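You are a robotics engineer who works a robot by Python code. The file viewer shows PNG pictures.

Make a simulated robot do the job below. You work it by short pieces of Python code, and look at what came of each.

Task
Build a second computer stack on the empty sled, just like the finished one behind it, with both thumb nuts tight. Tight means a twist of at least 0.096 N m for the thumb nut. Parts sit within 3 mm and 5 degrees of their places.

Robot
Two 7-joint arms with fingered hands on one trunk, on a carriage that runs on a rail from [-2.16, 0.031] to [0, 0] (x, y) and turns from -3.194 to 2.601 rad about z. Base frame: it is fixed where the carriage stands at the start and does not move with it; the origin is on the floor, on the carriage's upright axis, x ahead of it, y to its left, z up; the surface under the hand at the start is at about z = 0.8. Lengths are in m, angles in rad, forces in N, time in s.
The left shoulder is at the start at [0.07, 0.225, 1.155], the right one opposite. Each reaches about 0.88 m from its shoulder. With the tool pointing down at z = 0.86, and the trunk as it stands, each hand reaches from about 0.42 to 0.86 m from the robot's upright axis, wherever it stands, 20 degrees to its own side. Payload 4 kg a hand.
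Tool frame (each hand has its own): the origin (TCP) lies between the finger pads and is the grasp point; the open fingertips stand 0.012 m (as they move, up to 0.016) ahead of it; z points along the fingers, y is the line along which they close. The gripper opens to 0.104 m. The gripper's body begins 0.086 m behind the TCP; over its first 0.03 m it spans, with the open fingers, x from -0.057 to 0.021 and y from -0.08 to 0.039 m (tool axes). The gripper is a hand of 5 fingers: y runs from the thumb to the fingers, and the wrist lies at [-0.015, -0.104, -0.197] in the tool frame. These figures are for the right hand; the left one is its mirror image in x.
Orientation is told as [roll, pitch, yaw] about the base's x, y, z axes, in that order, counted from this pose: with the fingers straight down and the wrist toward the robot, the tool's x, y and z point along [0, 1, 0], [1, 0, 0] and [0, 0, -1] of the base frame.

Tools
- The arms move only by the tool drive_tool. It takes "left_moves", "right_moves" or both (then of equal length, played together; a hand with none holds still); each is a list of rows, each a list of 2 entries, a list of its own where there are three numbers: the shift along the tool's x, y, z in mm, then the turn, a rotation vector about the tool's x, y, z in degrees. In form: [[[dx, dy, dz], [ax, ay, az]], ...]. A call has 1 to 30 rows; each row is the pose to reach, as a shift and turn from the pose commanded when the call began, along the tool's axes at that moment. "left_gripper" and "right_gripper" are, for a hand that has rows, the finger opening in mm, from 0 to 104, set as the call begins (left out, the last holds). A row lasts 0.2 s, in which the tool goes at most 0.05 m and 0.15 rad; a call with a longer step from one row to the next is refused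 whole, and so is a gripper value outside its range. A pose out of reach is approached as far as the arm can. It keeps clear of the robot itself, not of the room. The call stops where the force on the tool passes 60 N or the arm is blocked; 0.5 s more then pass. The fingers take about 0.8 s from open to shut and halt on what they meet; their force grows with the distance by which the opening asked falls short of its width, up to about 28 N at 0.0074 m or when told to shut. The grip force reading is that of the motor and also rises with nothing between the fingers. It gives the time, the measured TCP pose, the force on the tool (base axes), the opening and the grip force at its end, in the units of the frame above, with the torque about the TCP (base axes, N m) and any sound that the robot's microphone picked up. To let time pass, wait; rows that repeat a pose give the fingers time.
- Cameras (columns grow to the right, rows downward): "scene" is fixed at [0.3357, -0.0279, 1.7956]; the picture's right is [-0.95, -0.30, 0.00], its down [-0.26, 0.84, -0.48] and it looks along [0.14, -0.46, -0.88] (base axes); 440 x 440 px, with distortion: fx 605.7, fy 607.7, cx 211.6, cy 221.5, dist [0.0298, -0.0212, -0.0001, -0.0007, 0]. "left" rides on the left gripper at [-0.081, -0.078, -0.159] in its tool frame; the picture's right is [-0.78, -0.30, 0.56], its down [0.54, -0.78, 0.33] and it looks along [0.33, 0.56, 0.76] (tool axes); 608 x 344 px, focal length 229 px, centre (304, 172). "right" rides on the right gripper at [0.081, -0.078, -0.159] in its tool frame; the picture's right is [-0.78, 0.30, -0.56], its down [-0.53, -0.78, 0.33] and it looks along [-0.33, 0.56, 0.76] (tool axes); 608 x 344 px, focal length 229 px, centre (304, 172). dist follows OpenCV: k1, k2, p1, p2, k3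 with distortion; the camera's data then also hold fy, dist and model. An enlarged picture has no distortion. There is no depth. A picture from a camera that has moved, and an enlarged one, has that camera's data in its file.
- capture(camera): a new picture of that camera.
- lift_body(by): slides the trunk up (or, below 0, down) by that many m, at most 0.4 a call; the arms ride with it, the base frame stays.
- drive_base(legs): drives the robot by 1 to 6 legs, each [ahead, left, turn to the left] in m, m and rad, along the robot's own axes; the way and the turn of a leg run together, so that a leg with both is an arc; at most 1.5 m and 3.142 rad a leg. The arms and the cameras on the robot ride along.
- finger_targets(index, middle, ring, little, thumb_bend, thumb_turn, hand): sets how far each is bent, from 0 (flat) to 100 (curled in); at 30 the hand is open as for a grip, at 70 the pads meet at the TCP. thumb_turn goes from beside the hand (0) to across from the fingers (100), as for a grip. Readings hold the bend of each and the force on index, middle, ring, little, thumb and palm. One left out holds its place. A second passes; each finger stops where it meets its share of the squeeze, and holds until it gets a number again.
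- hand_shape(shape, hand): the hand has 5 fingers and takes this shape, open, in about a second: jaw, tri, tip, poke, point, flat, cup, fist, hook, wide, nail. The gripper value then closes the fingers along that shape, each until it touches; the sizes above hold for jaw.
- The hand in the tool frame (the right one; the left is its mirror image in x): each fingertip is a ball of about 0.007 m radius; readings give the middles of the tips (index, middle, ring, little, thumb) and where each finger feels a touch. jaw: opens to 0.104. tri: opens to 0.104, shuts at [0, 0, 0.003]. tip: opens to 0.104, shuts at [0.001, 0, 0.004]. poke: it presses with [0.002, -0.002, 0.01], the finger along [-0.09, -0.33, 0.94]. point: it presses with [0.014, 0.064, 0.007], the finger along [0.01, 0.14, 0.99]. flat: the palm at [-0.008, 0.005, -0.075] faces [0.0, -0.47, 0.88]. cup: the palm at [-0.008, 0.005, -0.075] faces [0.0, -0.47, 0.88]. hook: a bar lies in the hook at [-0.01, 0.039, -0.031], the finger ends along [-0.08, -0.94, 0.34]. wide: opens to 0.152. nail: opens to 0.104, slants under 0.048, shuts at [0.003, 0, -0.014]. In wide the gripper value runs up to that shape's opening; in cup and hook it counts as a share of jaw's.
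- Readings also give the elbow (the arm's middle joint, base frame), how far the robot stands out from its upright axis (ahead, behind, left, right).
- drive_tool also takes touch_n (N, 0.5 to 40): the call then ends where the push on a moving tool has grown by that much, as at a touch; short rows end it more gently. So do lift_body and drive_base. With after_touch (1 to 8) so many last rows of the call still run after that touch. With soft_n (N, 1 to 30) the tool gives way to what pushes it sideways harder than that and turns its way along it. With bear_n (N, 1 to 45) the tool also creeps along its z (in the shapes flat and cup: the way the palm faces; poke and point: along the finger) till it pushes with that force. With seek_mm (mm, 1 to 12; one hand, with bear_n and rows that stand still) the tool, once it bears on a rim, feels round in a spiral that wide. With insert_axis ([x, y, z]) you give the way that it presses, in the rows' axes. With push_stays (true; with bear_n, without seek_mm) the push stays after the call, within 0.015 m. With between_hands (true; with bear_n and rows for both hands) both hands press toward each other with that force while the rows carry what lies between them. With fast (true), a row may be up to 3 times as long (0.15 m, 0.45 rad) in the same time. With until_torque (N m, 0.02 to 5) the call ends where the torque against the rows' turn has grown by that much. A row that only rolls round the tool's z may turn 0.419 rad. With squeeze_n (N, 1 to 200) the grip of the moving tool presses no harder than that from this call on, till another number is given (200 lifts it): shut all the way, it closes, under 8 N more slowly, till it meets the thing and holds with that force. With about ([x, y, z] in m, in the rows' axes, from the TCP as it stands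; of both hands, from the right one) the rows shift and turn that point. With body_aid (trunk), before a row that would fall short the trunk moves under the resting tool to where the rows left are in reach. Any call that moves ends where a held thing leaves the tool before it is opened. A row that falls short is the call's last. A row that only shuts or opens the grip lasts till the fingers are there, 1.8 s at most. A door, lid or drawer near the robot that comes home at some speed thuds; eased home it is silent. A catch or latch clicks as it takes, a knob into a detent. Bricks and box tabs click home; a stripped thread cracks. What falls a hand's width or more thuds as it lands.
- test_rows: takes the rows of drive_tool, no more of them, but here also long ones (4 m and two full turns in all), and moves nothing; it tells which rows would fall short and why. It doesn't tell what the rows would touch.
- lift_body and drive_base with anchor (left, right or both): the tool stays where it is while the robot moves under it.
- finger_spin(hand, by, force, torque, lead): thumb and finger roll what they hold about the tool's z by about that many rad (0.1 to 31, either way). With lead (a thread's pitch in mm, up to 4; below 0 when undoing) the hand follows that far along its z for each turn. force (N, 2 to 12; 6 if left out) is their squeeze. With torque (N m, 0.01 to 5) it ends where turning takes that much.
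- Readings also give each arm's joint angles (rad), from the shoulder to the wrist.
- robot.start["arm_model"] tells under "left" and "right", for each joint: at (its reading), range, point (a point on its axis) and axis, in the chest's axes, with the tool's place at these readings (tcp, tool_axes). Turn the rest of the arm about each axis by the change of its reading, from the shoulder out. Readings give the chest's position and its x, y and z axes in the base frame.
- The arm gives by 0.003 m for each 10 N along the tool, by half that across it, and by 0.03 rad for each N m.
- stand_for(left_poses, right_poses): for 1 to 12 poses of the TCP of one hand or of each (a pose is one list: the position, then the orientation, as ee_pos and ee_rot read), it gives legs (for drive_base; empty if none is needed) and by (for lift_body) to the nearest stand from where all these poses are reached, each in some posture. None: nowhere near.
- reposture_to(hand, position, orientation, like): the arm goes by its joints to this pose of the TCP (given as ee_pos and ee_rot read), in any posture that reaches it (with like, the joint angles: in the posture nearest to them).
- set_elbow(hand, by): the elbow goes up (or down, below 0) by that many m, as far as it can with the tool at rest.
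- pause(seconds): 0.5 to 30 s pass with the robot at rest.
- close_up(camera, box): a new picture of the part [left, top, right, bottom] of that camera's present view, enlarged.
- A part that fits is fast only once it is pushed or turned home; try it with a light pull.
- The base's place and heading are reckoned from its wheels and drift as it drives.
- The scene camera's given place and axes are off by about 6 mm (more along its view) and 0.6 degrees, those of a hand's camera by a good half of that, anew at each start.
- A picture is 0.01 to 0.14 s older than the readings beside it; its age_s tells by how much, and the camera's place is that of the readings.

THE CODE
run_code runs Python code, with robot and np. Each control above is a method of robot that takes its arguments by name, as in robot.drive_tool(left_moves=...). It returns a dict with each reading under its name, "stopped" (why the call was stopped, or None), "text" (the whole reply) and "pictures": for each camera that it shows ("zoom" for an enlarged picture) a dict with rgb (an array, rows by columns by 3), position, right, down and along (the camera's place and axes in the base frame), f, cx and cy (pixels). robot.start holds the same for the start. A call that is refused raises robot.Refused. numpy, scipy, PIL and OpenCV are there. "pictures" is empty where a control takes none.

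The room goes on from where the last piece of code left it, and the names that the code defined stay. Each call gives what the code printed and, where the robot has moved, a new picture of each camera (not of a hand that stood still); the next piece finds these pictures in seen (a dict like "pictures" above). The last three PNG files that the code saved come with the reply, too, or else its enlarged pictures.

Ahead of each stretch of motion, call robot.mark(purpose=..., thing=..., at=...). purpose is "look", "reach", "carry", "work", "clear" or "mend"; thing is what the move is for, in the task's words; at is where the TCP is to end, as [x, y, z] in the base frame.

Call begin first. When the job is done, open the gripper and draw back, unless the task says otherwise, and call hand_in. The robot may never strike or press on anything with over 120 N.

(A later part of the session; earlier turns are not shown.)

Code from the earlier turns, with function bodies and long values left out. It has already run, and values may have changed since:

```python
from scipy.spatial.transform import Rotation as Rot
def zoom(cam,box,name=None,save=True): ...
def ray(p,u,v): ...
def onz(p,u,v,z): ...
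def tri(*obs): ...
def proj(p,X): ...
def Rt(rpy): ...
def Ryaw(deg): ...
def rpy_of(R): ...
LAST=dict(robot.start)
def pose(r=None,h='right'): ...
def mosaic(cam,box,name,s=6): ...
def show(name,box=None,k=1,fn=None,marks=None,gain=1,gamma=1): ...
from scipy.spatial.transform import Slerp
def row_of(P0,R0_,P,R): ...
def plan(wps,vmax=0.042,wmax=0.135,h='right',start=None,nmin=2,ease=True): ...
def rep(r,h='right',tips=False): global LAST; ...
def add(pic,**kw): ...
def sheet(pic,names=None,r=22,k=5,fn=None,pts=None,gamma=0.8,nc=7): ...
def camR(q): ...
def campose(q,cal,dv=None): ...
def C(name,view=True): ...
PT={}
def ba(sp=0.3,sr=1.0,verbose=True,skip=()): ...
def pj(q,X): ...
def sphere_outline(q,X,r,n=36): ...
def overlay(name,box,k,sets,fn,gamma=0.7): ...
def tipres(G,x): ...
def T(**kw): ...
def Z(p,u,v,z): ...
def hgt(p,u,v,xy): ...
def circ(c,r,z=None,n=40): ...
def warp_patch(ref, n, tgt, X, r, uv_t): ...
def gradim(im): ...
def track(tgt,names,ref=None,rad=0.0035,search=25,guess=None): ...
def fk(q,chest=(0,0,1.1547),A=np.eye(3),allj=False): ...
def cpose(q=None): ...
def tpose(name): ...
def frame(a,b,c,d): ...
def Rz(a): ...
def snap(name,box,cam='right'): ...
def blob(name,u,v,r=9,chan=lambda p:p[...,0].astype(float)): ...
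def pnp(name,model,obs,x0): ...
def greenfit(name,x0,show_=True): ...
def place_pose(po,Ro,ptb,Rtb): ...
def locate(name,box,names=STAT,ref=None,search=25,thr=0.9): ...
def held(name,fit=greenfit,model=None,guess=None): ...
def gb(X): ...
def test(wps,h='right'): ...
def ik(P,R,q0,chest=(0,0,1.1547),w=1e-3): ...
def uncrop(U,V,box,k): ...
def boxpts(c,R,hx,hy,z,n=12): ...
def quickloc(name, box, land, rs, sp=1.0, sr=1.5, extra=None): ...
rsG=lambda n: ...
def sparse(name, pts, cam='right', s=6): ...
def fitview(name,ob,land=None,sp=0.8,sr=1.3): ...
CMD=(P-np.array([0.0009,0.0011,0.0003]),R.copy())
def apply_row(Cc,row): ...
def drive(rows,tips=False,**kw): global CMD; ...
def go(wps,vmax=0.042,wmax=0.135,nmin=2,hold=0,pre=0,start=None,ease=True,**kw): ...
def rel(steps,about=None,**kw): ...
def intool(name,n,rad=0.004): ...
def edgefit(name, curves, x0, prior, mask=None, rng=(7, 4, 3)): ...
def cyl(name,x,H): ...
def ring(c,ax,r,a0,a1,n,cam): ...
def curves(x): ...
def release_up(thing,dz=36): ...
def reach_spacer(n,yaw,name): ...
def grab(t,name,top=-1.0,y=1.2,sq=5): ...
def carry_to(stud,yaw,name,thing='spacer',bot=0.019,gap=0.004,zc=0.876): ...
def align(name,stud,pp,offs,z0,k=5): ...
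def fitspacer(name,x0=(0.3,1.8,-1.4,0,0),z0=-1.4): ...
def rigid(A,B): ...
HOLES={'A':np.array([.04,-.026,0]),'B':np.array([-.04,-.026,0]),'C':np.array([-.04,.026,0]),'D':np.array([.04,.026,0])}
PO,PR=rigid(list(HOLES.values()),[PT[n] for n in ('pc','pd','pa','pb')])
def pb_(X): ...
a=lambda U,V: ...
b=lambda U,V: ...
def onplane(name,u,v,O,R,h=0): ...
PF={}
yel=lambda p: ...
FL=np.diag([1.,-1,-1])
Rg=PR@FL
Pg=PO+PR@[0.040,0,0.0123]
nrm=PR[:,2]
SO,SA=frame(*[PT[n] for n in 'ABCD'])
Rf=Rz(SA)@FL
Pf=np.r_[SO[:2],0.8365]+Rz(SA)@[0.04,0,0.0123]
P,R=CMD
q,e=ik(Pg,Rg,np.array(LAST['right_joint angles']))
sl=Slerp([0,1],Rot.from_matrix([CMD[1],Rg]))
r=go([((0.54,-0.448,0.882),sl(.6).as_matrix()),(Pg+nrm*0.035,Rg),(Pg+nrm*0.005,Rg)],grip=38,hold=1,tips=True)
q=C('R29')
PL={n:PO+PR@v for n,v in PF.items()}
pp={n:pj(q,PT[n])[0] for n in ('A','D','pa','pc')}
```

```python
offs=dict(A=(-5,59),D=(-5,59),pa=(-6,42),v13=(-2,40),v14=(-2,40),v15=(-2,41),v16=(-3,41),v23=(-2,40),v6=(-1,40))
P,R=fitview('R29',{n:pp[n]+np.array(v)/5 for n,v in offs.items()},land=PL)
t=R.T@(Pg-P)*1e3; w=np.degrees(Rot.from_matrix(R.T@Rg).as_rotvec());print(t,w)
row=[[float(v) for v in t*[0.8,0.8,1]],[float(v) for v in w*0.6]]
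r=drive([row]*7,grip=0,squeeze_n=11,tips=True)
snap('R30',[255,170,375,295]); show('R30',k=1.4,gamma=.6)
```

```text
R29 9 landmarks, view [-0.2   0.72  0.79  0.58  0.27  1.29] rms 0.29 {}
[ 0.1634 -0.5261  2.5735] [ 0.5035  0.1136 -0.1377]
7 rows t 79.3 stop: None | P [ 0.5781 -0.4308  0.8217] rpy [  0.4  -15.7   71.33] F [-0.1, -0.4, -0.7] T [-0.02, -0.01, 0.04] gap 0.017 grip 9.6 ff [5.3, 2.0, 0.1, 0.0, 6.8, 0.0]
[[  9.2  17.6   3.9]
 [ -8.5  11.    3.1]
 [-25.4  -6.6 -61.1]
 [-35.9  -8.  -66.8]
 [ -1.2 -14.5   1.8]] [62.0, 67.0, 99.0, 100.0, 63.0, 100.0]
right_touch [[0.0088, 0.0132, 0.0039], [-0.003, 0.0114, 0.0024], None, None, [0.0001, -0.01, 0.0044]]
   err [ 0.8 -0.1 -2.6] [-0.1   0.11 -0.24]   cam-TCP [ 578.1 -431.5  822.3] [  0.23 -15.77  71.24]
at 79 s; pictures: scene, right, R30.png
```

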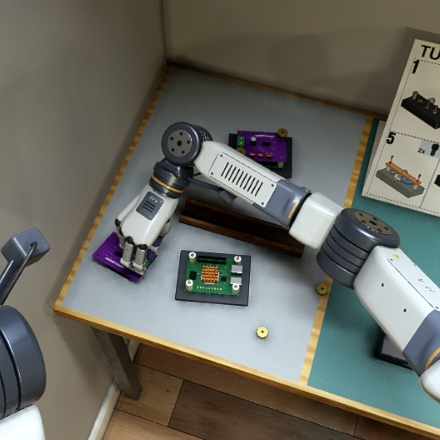

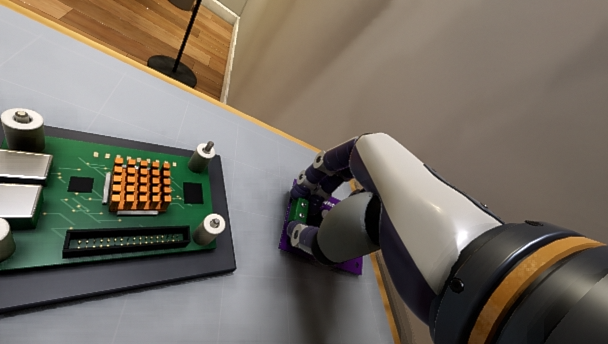

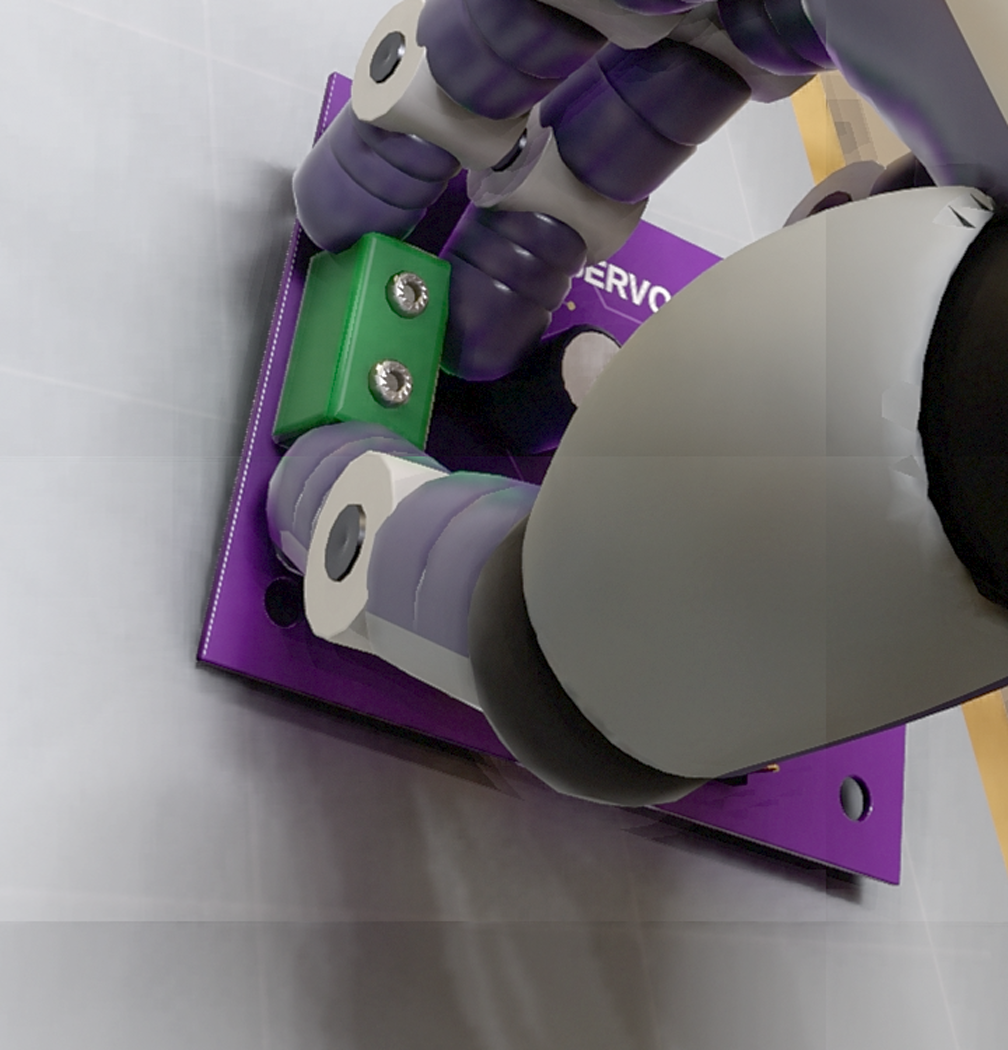

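```python
r=rep(robot.pause(seconds=1.0),tips=True)
snap('R31',[255,170,375,295]); show('R31',k=1.4,gamma=.6)
snap('S31',[85,215,165,295],'scene'); show('S31',k=2,gamma=.7)
```

```text
t 80.3 stop: None | P [ 0.5782 -0.4307  0.822 ] rpy [  0.4  -15.7   71.33] F [-0.4, 0.0, 0.8] T [0.04, -0.04, 0.0] gap 0.0142 grip 10.4 ff [7.4, 2.1, 0.1, 0.0, 9.6, 0.1]
[[  9.2  17.6   3.9]
 [ -9.3  11.1   1.8]
 [-24.6  -4.7 -65. ]
 [-36.8  -5.4 -70. ]
 [ -0.4 -13.3   3.4]] [62.0, 67.0, 100.0, 100.0, 65.0, 100.0]
right_touch [[0.0086, 0.0134, 0.0046], [-0.004, 0.0101, 0.003], None, None, [0.0004, -0.0102, 0.0035]]
at 80 s; pictures: scene, R31.png, S31.png
```

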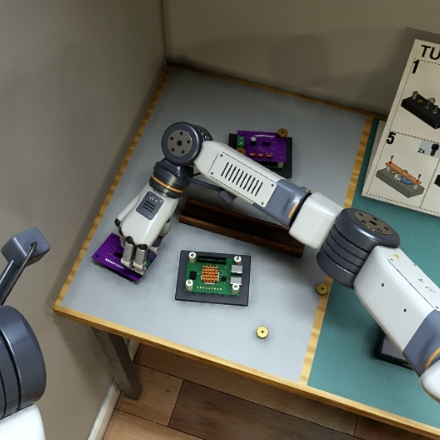

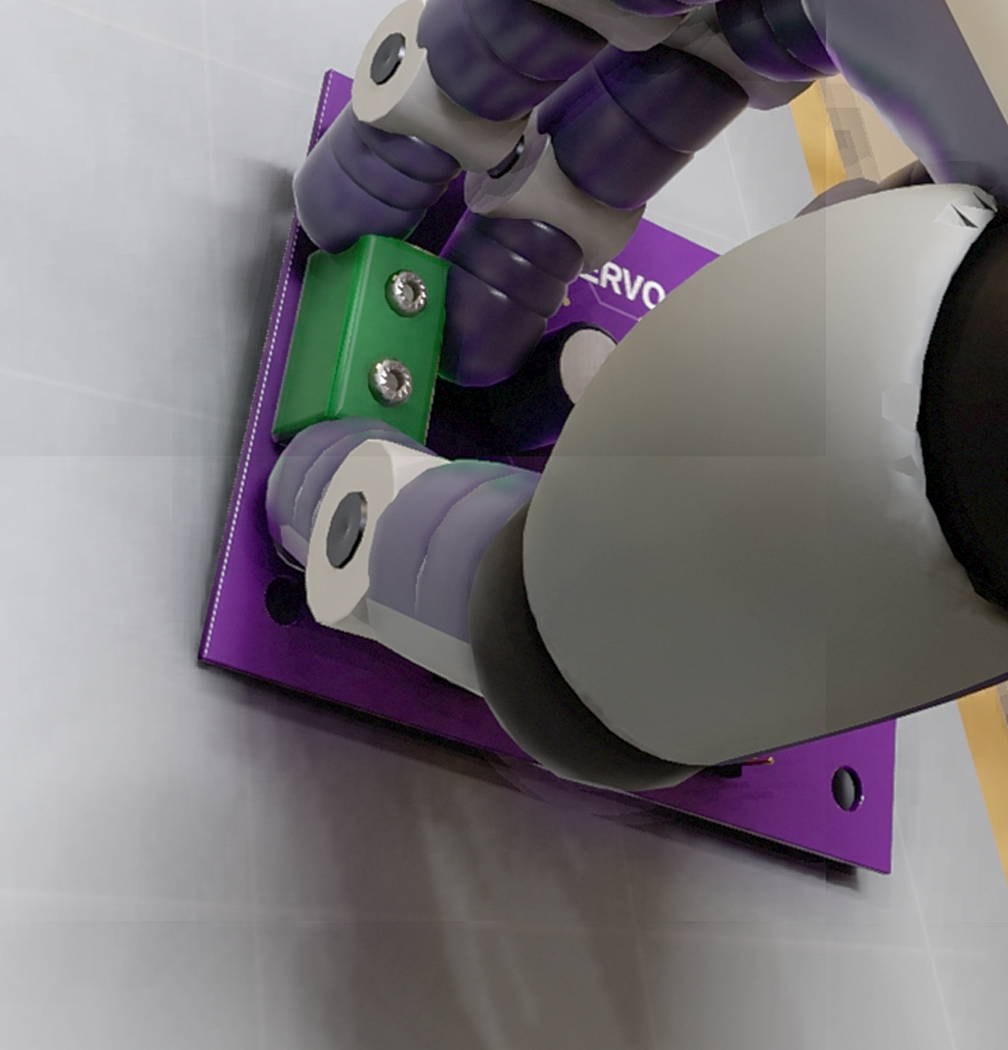

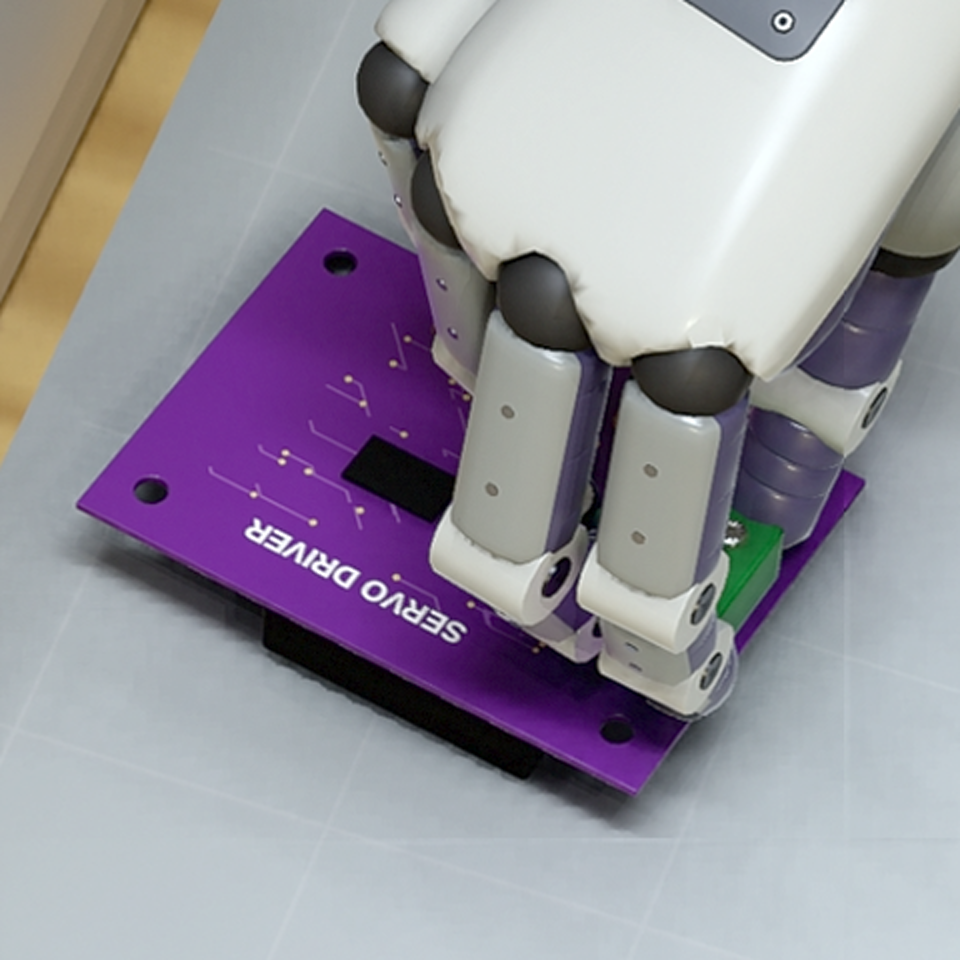

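```python
PF.update({'hA':HOLES['A'],'hB':HOLES['B'],'hC':HOLES['C'],'hD':HOLES['D'],'cA':np.array([.0478,-.0338,0]),'cB':np.array([-.0478,-.0338,0]),'cC':np.array([-.0478,.0338,0]),'cD':np.array([.0478,.0338,0])})
s1_=T(R21p=uncrop(390,303,[320,660],2.5),R7=uncrop(449,297,[600,840],4));s2_=T(R21p=uncrop(649,478,[320,660],2.5),R7=uncrop(703,234,[600,840],4))
PF['k1']=pb_(s1_)[0]*1e-3;PF['k2']=pb_(s2_)[0]*1e-3;print(PF['k1'],PF['k2'])
u=lambda U,V:uncrop(U,V,[0,0],1.4)
ob=dict(cA=u(330,69),cD=u(203,657),hD=u(284,601),hC=u(847,788),cC=u(891,871),k1=u(408,292),k2=u(392,381),v6=u(567,301))
P,R=tpose('R31');x=pnp('R31',PF,ob,(PO,PR))
pp_t,pR_t=R.T@(x[0]-P),R.T@x[1]
print(x[0],Rot.from_matrix(x[1]).as_euler('xyz',degrees=True),pp_t*1e3,np.degrees(Rot.from_matrix(FL@pR_t).as_rotvec()))
robot.mark(purpose='carry',thing='purple servo driver board',at=[float(v) for v in Pf])
P,R=CMD
r=go([(P+[0,0,0.022],R)],vmax=0.01,tips=True)
snap('R32',[255,170,375,295]); show('R32',k=1.4,gamma=.6)
```

```text
[ 0.04   -0.005   0.0131] [0.0399 0.005  0.0132]
pnp rms 0.62 {'v6': [-1.5, -0.2]}
[ 0.6181 -0.4326  0.8127] [-14.8483   2.4018 169.8681] [-38.2932   8.6539  12.6547] [0.7776 0.2409 8.9373]
4 rows t 81.5 stop: None | P [ 0.5776 -0.4311  0.8464] rpy [  0.4  -15.7   71.33] F [-0.2, -0.1, -1.8] T [0.0, 0.04, 0.0] gap 0.0146 grip 10.9 ff [8.2, 1.8, 0.0, 0.0, 10.2, 0.1]
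[[  9.2  17.6   3.9]
 [ -9.3  11.1   1.8]
 [-25.3  -4.2 -64.5]
 [-36.8  -5.4 -70. ]
 [  0.4 -13.8   2. ]] [62.0, 68.0, 100.0, 100.0, 65.0, 100.0]
right_touch [[0.0091, 0.0133, 0.0041], [-0.0037, 0.0101, 0.0031], None, None, [0.0014, -0.009, 0.0035]]
   err [ 0.5 -1.1  1.1] [-0.03  0.1  -0.16]   cam-TCP [ 578.2 -432.8  847.7] [  0.26 -15.81  71.27]
at 81 s; pictures: scene, right, R32.png
```

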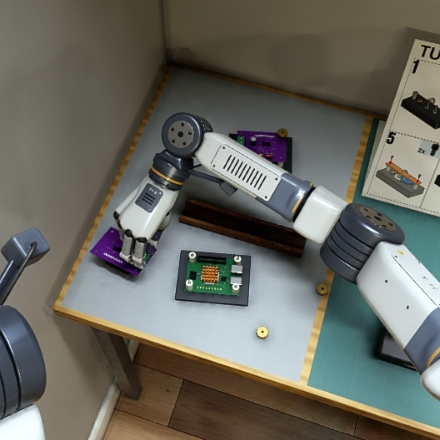

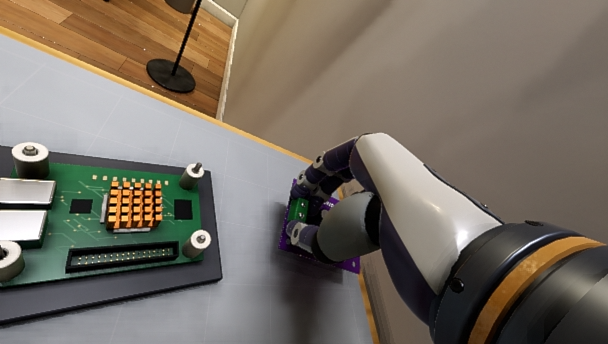

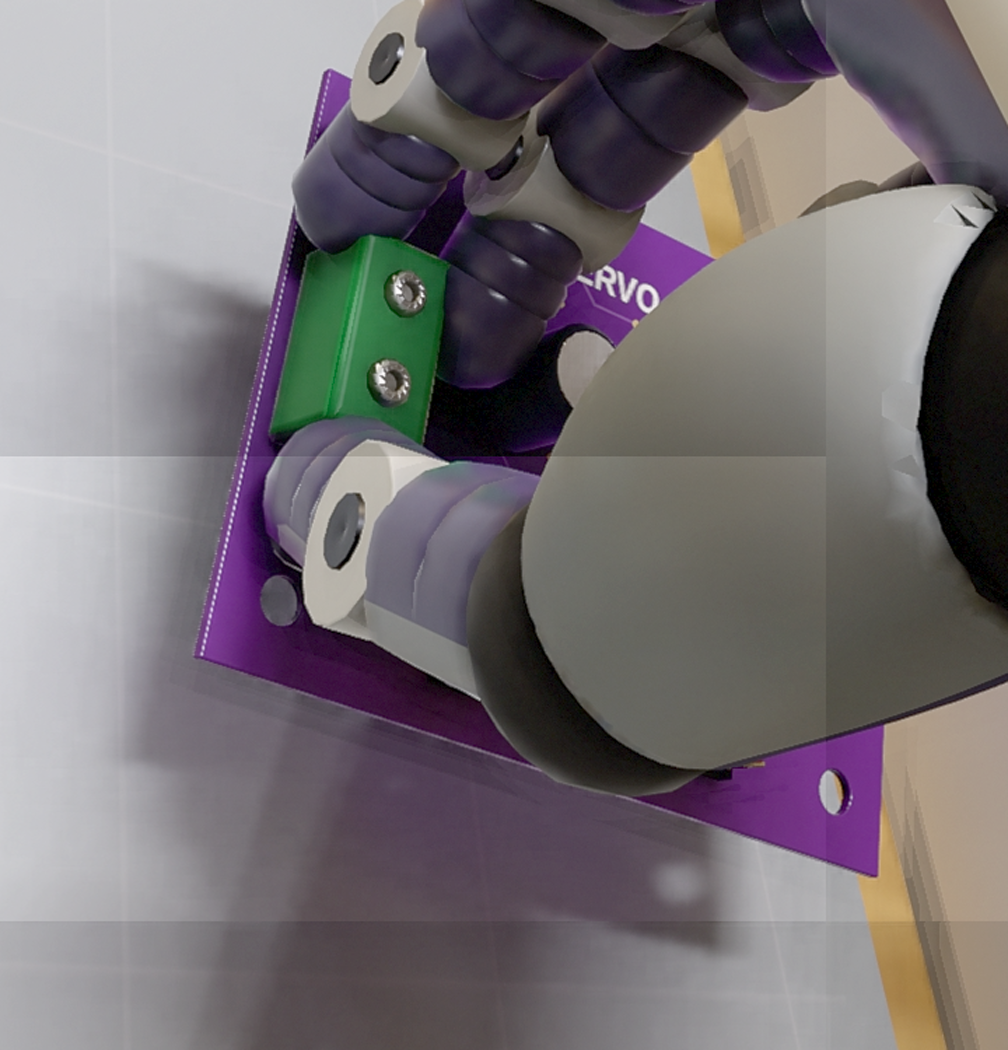

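```python
ob=dict(cA=u(328,69),cD=u(199,655),hD=u(280,600),hC=u(835,791),cC=u(878,875),k1=u(406,292),k2=u(390,381))
P,R=tpose('R32');x=pnp('R32',PF,ob,(P+R@pp_t,R@pR_t))
pp_t,pR_t=R.T@(x[0]-P),R.T@x[1]
print(pp_t*1e3,np.degrees(Rot.from_matrix(FL@pR_t).as_rotvec()))
Ph,Rh=place_pose([SO[0],SO[1],0.861],Rz(SA),pp_t,pR_t);print(Ph,np.degrees(rpy_of(Rh)))
def Rb(yaw): return Rz(np.radians(yaw))@pR_t.T
P,R=CMD
wps=[((0.574,-0.431,0.882),Rb(150)),((0.545,-0.432,0.897),Rb(90)),((0.505,-0.435,0.895),Rb(28)),(Ph+[0,0,0.012],Rh),(Ph,Rh)]
test(wps)
r=go(wps,hold=1,tips=True)
snap('R33',[90,0,440,344]); show('R33',k=.75,gamma=.7)
```

```text
pnp rms 0.41 {}
[-37.9862   8.353   13.6156] [ 1.2505 -0.7512  8.633 ]
[ 0.4919 -0.4335  0.874 ] [ -0.6544  -1.3022 -86.2868]
every row is in reach
23 rows t 86.4 stop: None | P [ 0.4908 -0.4327  0.8741] rpy [ -0.52  -1.32 -85.94] F [0.1, 0.8, -0.4] T [0.02, -0.01, 0.01] gap 0.0134 grip 10.5 ff [8.4, 2.0, 0.0, 0.0, 9.9, 0.1]
[[  8.2  17.    4.6]
 [ -9.1  10.9   4.8]
 [-25.3  -4.2 -64.5]
 [-36.8  -5.4 -70. ]
 [  0.5 -12.2   3.5]] [62.0, 67.0, 100.0, 100.0, 65.0, 100.0]
right_touch [[0.008, 0.0126, 0.0043], [-0.0045, 0.0116, 0.0033], None, None, [0.0011, -0.0088, 0.0028]]
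   err [-0.9  0.2  1.1] [ 0.19 -0.1   0.33]   cam-TCP [ 490.9 -433.1  875.3] [ -0.54  -1.12 -85.96]
at 86 s; pictures: scene, right, R33.png
```

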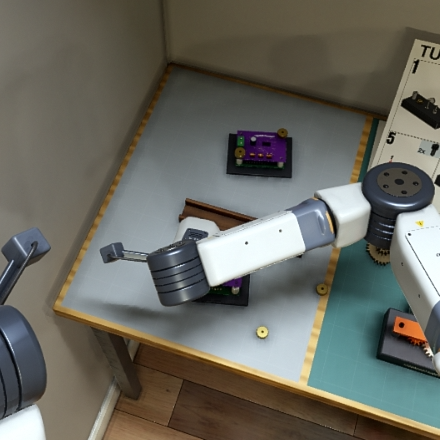

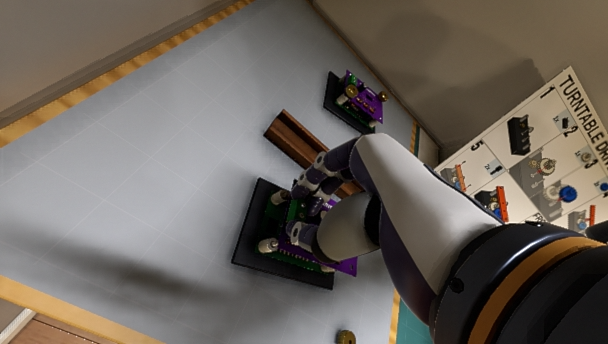

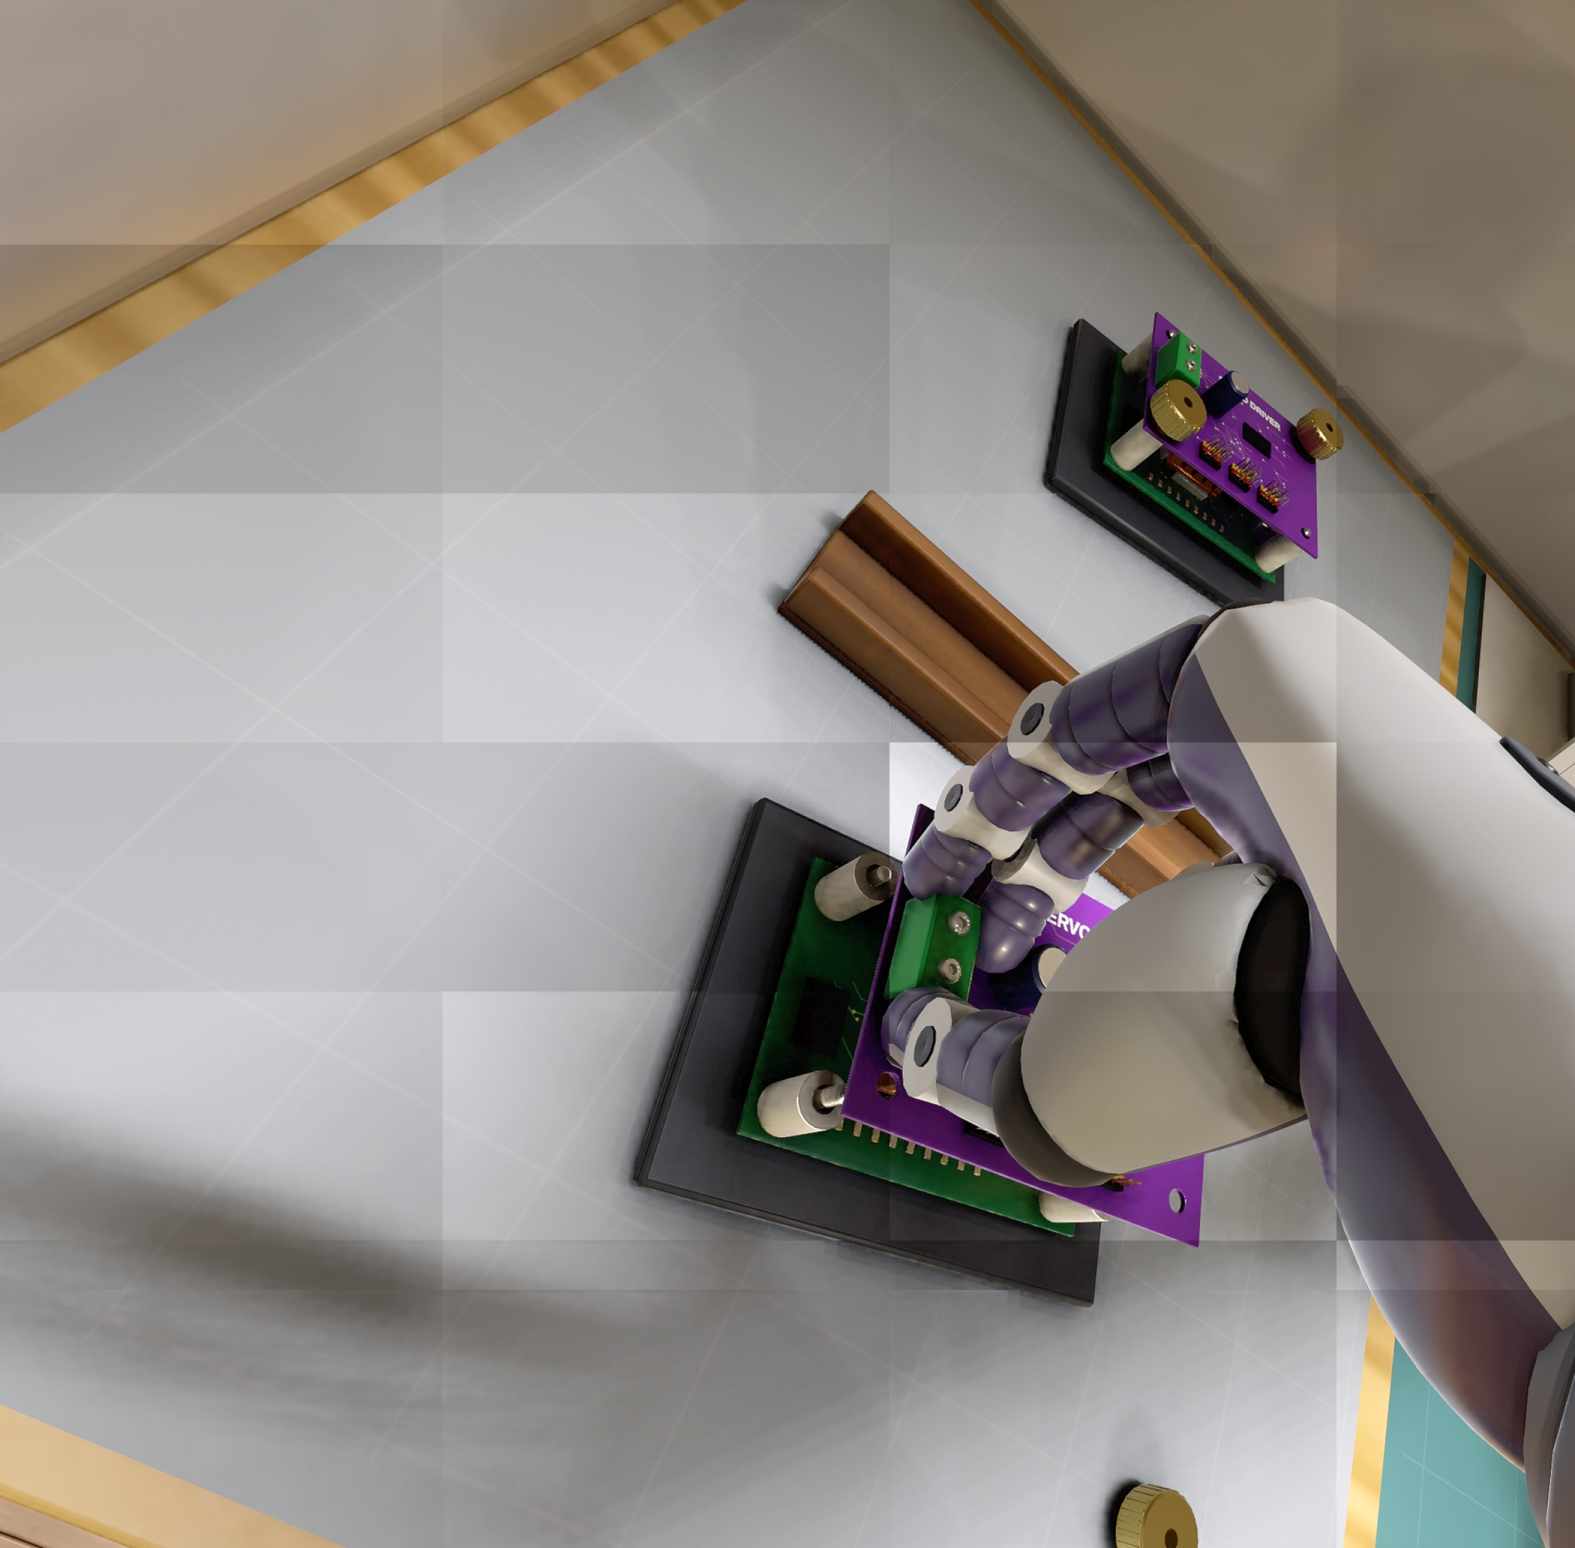

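```python
def seg(a,b,n=12): return np.linspace(np.array(a,float),np.array(b,float),n)*1e-3
def arc(c,r,a0,a1,z,n=10):
    t=np.radians(np.linspace(a0,a1,n));return np.c_[c[0]+r*np.cos(t),c[1]+r*np.sin(t),np.full(n,z)]*1e-3
PCURV=[seg((48,-8,-1.5),(48,32,-1.5),20),seg((48,-33,-1.5),(48,-28,-1.5),4),seg((46,34,-1.5),(22,34,-1.5),14),seg((-12,34,-1.5),(-46,34,-1.5),18),seg((-48,32,-.1),(-48,18,-.1),14),
       arc((40,26),2.6,-30,130,-.1,12),arc((-40,26),2.6,-40,100,-.1,12),arc((-40,26),2.5,150,260,-1.5,10),seg((8,-34,-.1),(-4,-34,-.1),10)]
def fitpurple(name,x0,box,curv=None,rng=(9,5,3,3)):
    curv=curv or PCURV
    def ps(x): return x0[0]+x[:3]*1e-3,Rot.from_rotvec(x[3:]*1e-2).as_matrix()@x0[1]
    def curves(x):
        p,R=ps(x);return [c@R.T+p for c in curv]
    x,E=edgefit(name,curves,np.zeros(6),lambda x:x/5,rng=rng)
    q=C(name);overlay(name,box,2,[np.vstack([pj(q,c) for c in curves(x)]),E],'o_'+name+'.png',gamma=.55)
    return ps(x)
x=fitpurple('R29',(PO,PR),[400,330,1000,1000],curv=[PCURV[i] for i in (0,3,4,6,7,8)]+[seg((46,34,-1.5),(39,34,-1.5),8)])
print('check on known pose',PR.T@(x[0]-PO)*1e3,np.degrees(Rot.from_matrix(PR.T@x[1]).as_rotvec()))
q=C('R33');pp={n:pj(q,PT[n])[0] for n in ('A','D','mA','mB','mC','mD','n1')}
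sheet('R33',pts=pp,r=22,k=5,gamma=.6)
P,R=tpose('R33')
x=fitpurple('R33',(P+R@pp_t,R@pR_t),[1060,1040,1660,1700],rng=(14,8,5,3,3))
print(R.T@(x[0]-P)*1e3,np.degrees(Rot.from_matrix(FL@R.T@x[1]).as_rotvec()))
```

```text
edgefit 89 pts median err 0.21
check on known pose [-1.5499 -1.0319 -1.8571] [ 0.046   0.2436 -0.0314]
edgefit 80 pts median err 0.29
[-36.7004   5.6348   9.4597] [2.0743 0.7355 6.3595]
at 86 s; pictures: o_R29.png, sheet_R33.png, o_R33.png
```

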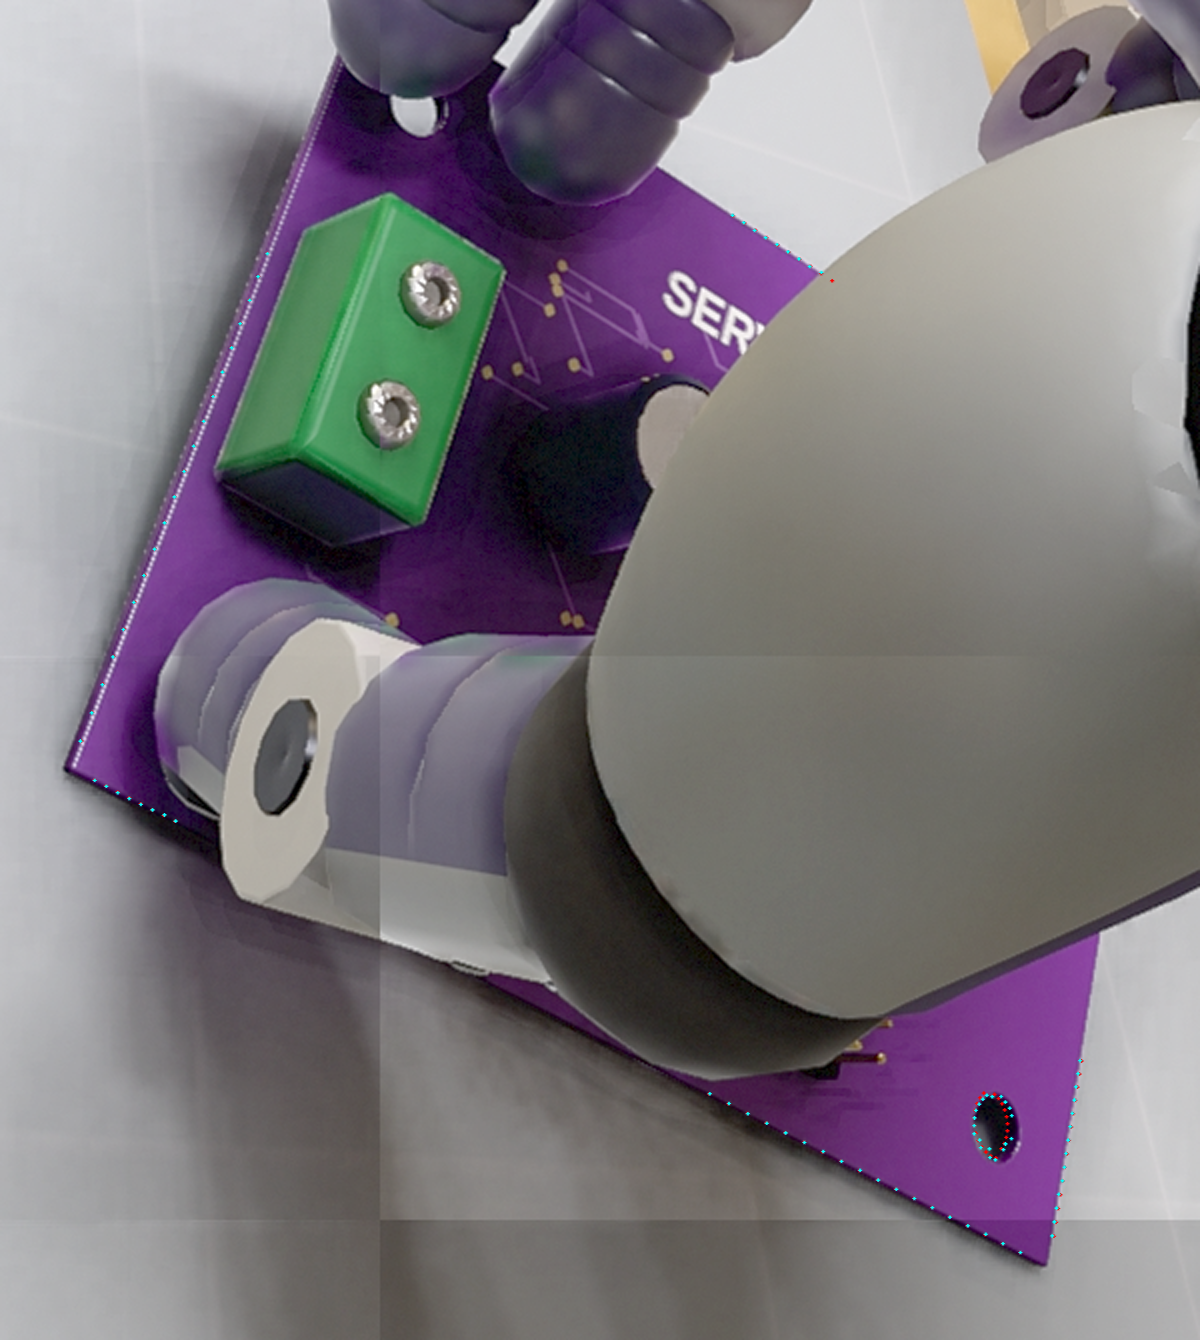

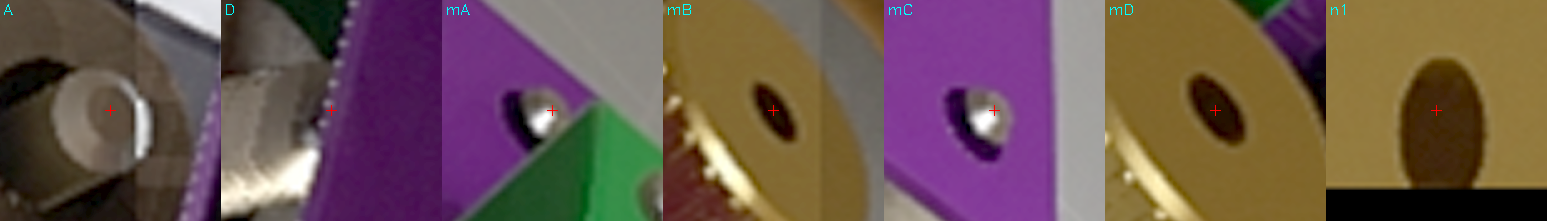

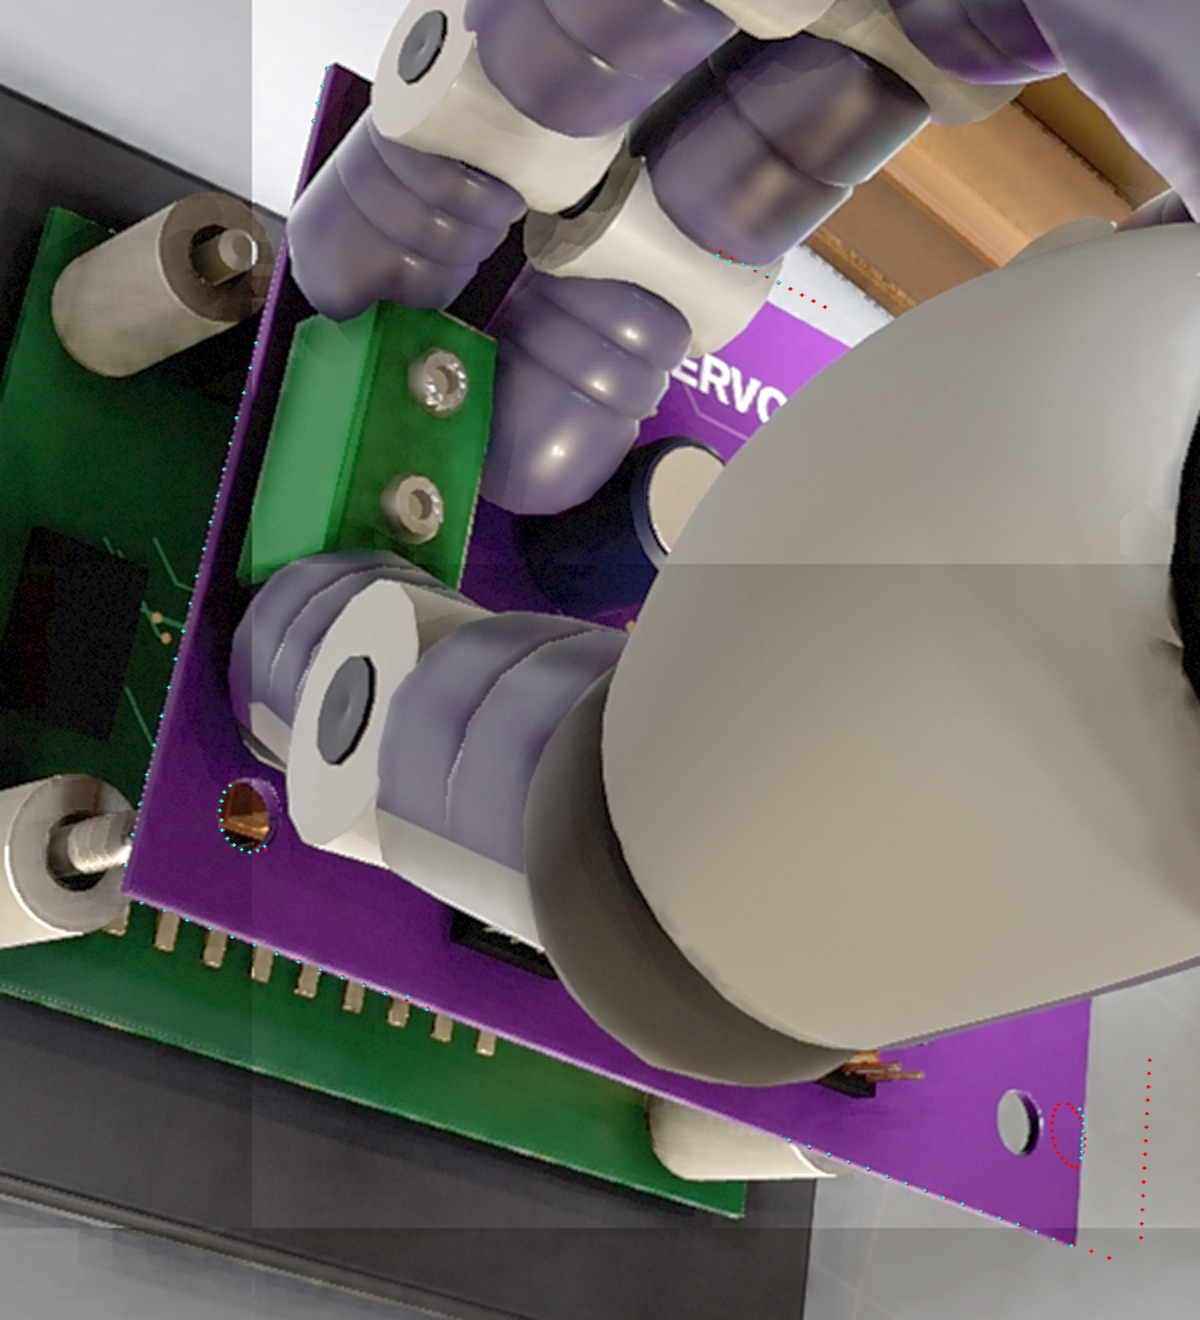

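```python
print([ (onplane('R21p',U/.8,V/.8,PO,PR)*1e3).round(2) for U,V in ((25,505),(769,41),(1062,365),(593,864))])
def pcurv(a):
    return [seg((a[0],-8,-1.5),(a[0],32,-1.5),20),seg((a[0],-33,-1.5),(a[0],-28,-1.5),4),seg((46,a[1],-1.5),(22,a[1],-1.5),14),seg((-12,a[1],-1.5),(-46,a[1],-1.5),18),seg((-a[2],32,-.1),(-a[2],18,-.1),14),
       arc((40,26),a[4],-30,130,-.1,12),arc((-40,26),a[4],-40,100,-.1,12),arc((-40,26),a[5],150,260,-1.5,10),seg((8,-a[3],-.1),(-4,-a[3],-.1),10)]
def cv_(a): return [pcurv(a)[i]@PR.T+PO for i in (0,3,4,6,7,8)]
a,E=edgefit('R29',cv_,[48,34,48,34,2.6,2.5],lambda a:(a-[48,34,48,34,2.6,2.5])/2,rng=(4,3,3));print(a)
PCURV=pcurv(a)
offs=dict(A=(3,3),mB=(2,1),mD=(2,-1),mC=(-1,2),n1=(5,17))
P,R=fitview('R33',{n:pp[n]+np.array(v)/5 for n,v in offs.items()})
u=lambda U,V:uncrop(U,V,[1060,1040],2)
ob=dict(cA=u(334,64),cD=u(130,888),hD=u(250,815),hC=u(1020,1122),cC=u(1076,1243),k1=u(443,382),k2=u(418,508))
x=pnp('R33',PF,ob,(P+R@pp_t,R@pR_t))
print(R.T@(x[0]-P)*1e3,np.degrees(Rot.from_matrix(FL@R.T@x[1]).as_rotvec()))
def holeoff(x):
    print('board',x[0].round(4),Rot.from_matrix(Rz(SA).T@x[1]).as_euler('xyz',degrees=True).round(2))
    print({s:((x[1]@HOLES[s]+x[0]-PT[s])*1e3).round(2).tolist() for s in 'ABCD'})
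holeoff(x)
x=fitpurple('R33',x,[1060,1040,1660,1700],rng=(4,3,3))
print(R.T@(x[0]-P)*1e3,np.degrees(Rot.from_matrix(FL@R.T@x[1]).as_rotvec()));holeoff(x)
print('block in tool',R.T@(x[0]+x[1]@[.04,0,.0085]-P)*1e3)
```

```text
[array([ 47.74, -33.66,   0.  ]), array([-47.73, -33.8 ,  -0.  ]), array([-47.63,  33.81,   0.  ]), array([47.72, 33.72,  0.  ])]
edgefit 82 pts median err 0.27
[47.8169 33.5031 47.7931 33.7861  2.4951  3.465 ]
R33 5 landmarks, view [-0.02 -0.22 -0.61 -0.83  0.35  0.13] rms 0.25 {}
pnp rms 0.74 {'cD': [1.5, 1.0], 'k1': [-1.3, -0.1]}
[-38.0714   6.9416  15.2898] [ 1.8876 -2.5688  6.8341]
board [ 0.4532 -0.4434  0.8601] [ 0.64 -1.98 -1.46]
{'A': [-1.53, 0.03, 21.72], 'B': [-2.01, 2.03, 13.16], 'C': [-0.79, 2.38, 19.5], 'D': [-0.31, 0.38, 16.52]}
edgefit 113 pts median err 0.42
[-37.5322   6.5864  14.5652] [ 1.5177 -2.6755  6.8947]
board [ 0.4538 -0.443   0.8608] [ 0.27 -2.06 -1.39]
{'A': [-1.0, 0.49, 22.66], 'B': [-1.46, 2.39, 13.99], 'C': [-0.29, 2.73, 19.98], 'D': [0.17, 0.83, 17.12]}
block in tool [1.7528 2.0599 4.1513]
at 86 s; pictures: o_R33.png
```

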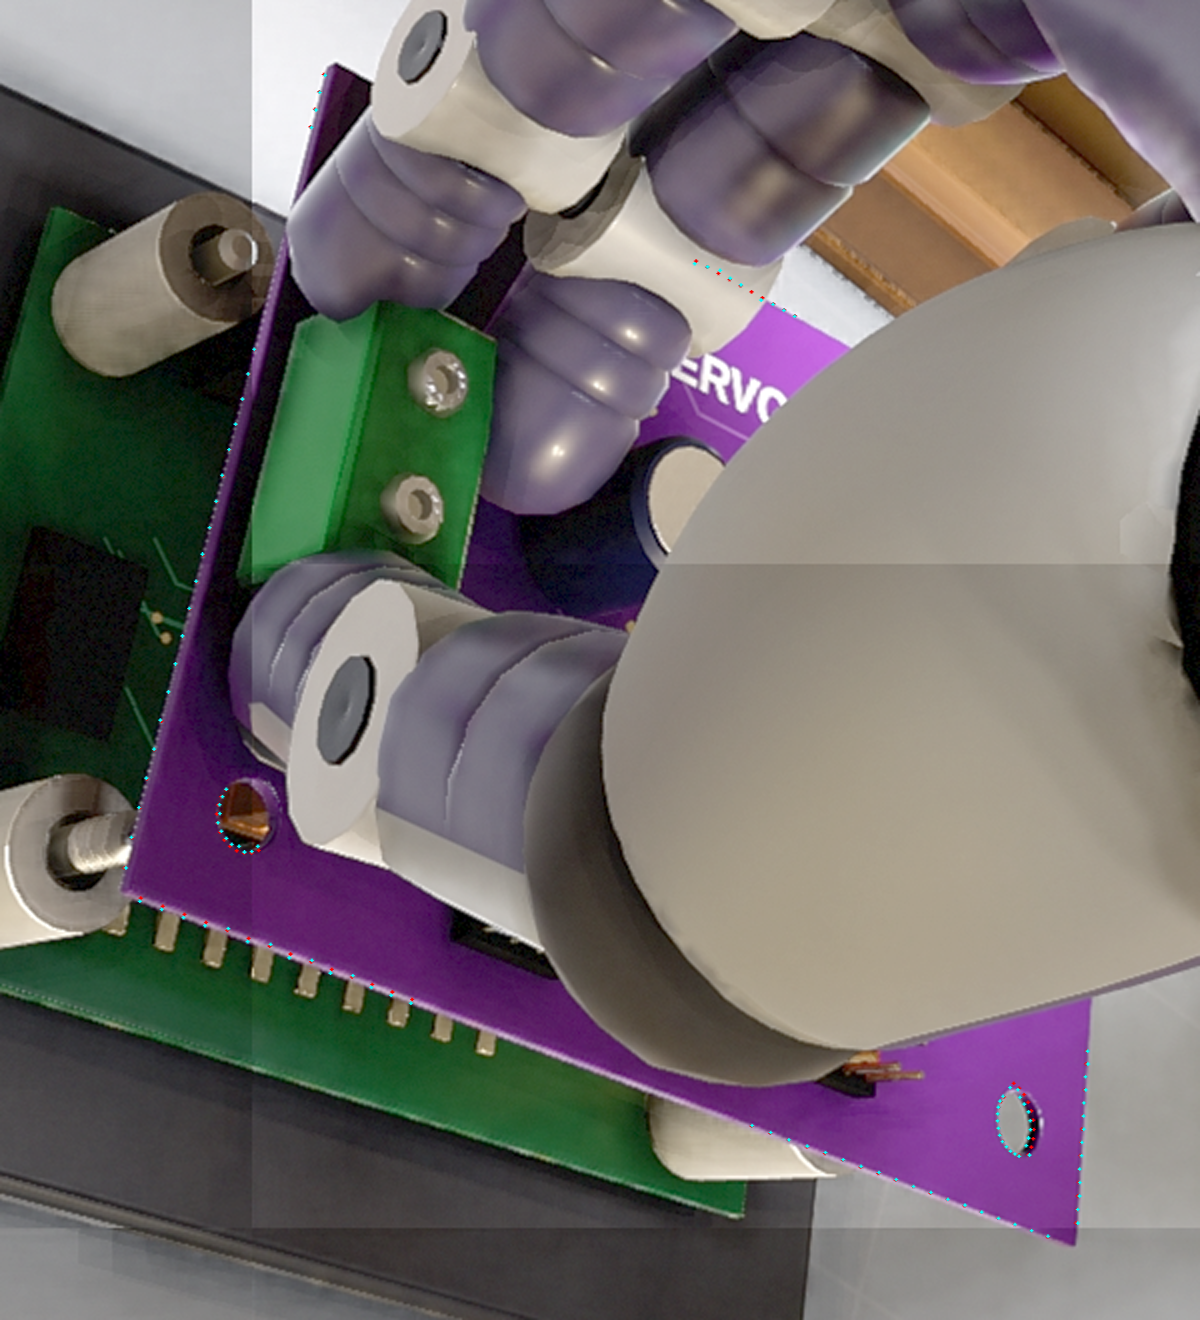

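```python
snap('S33',[195,250,265,315],'scene')
q=C('S33')
overlay('S33',[120,80,400,360],3.5,[pj(q,np.vstack([circ(HOLES[h],.0025,n=16) for h in 'BC'])@x[1].T+x[0]),pj(q,boxpts(x[0],x[1],.0477,.0338,0,n=30))],'o0.png',gamma=.6)
show('S33',box=[120,80,400,360],k=3.5,gamma=.6)
```

```text
at 86 s; pictures: o0.png, S33.png
```

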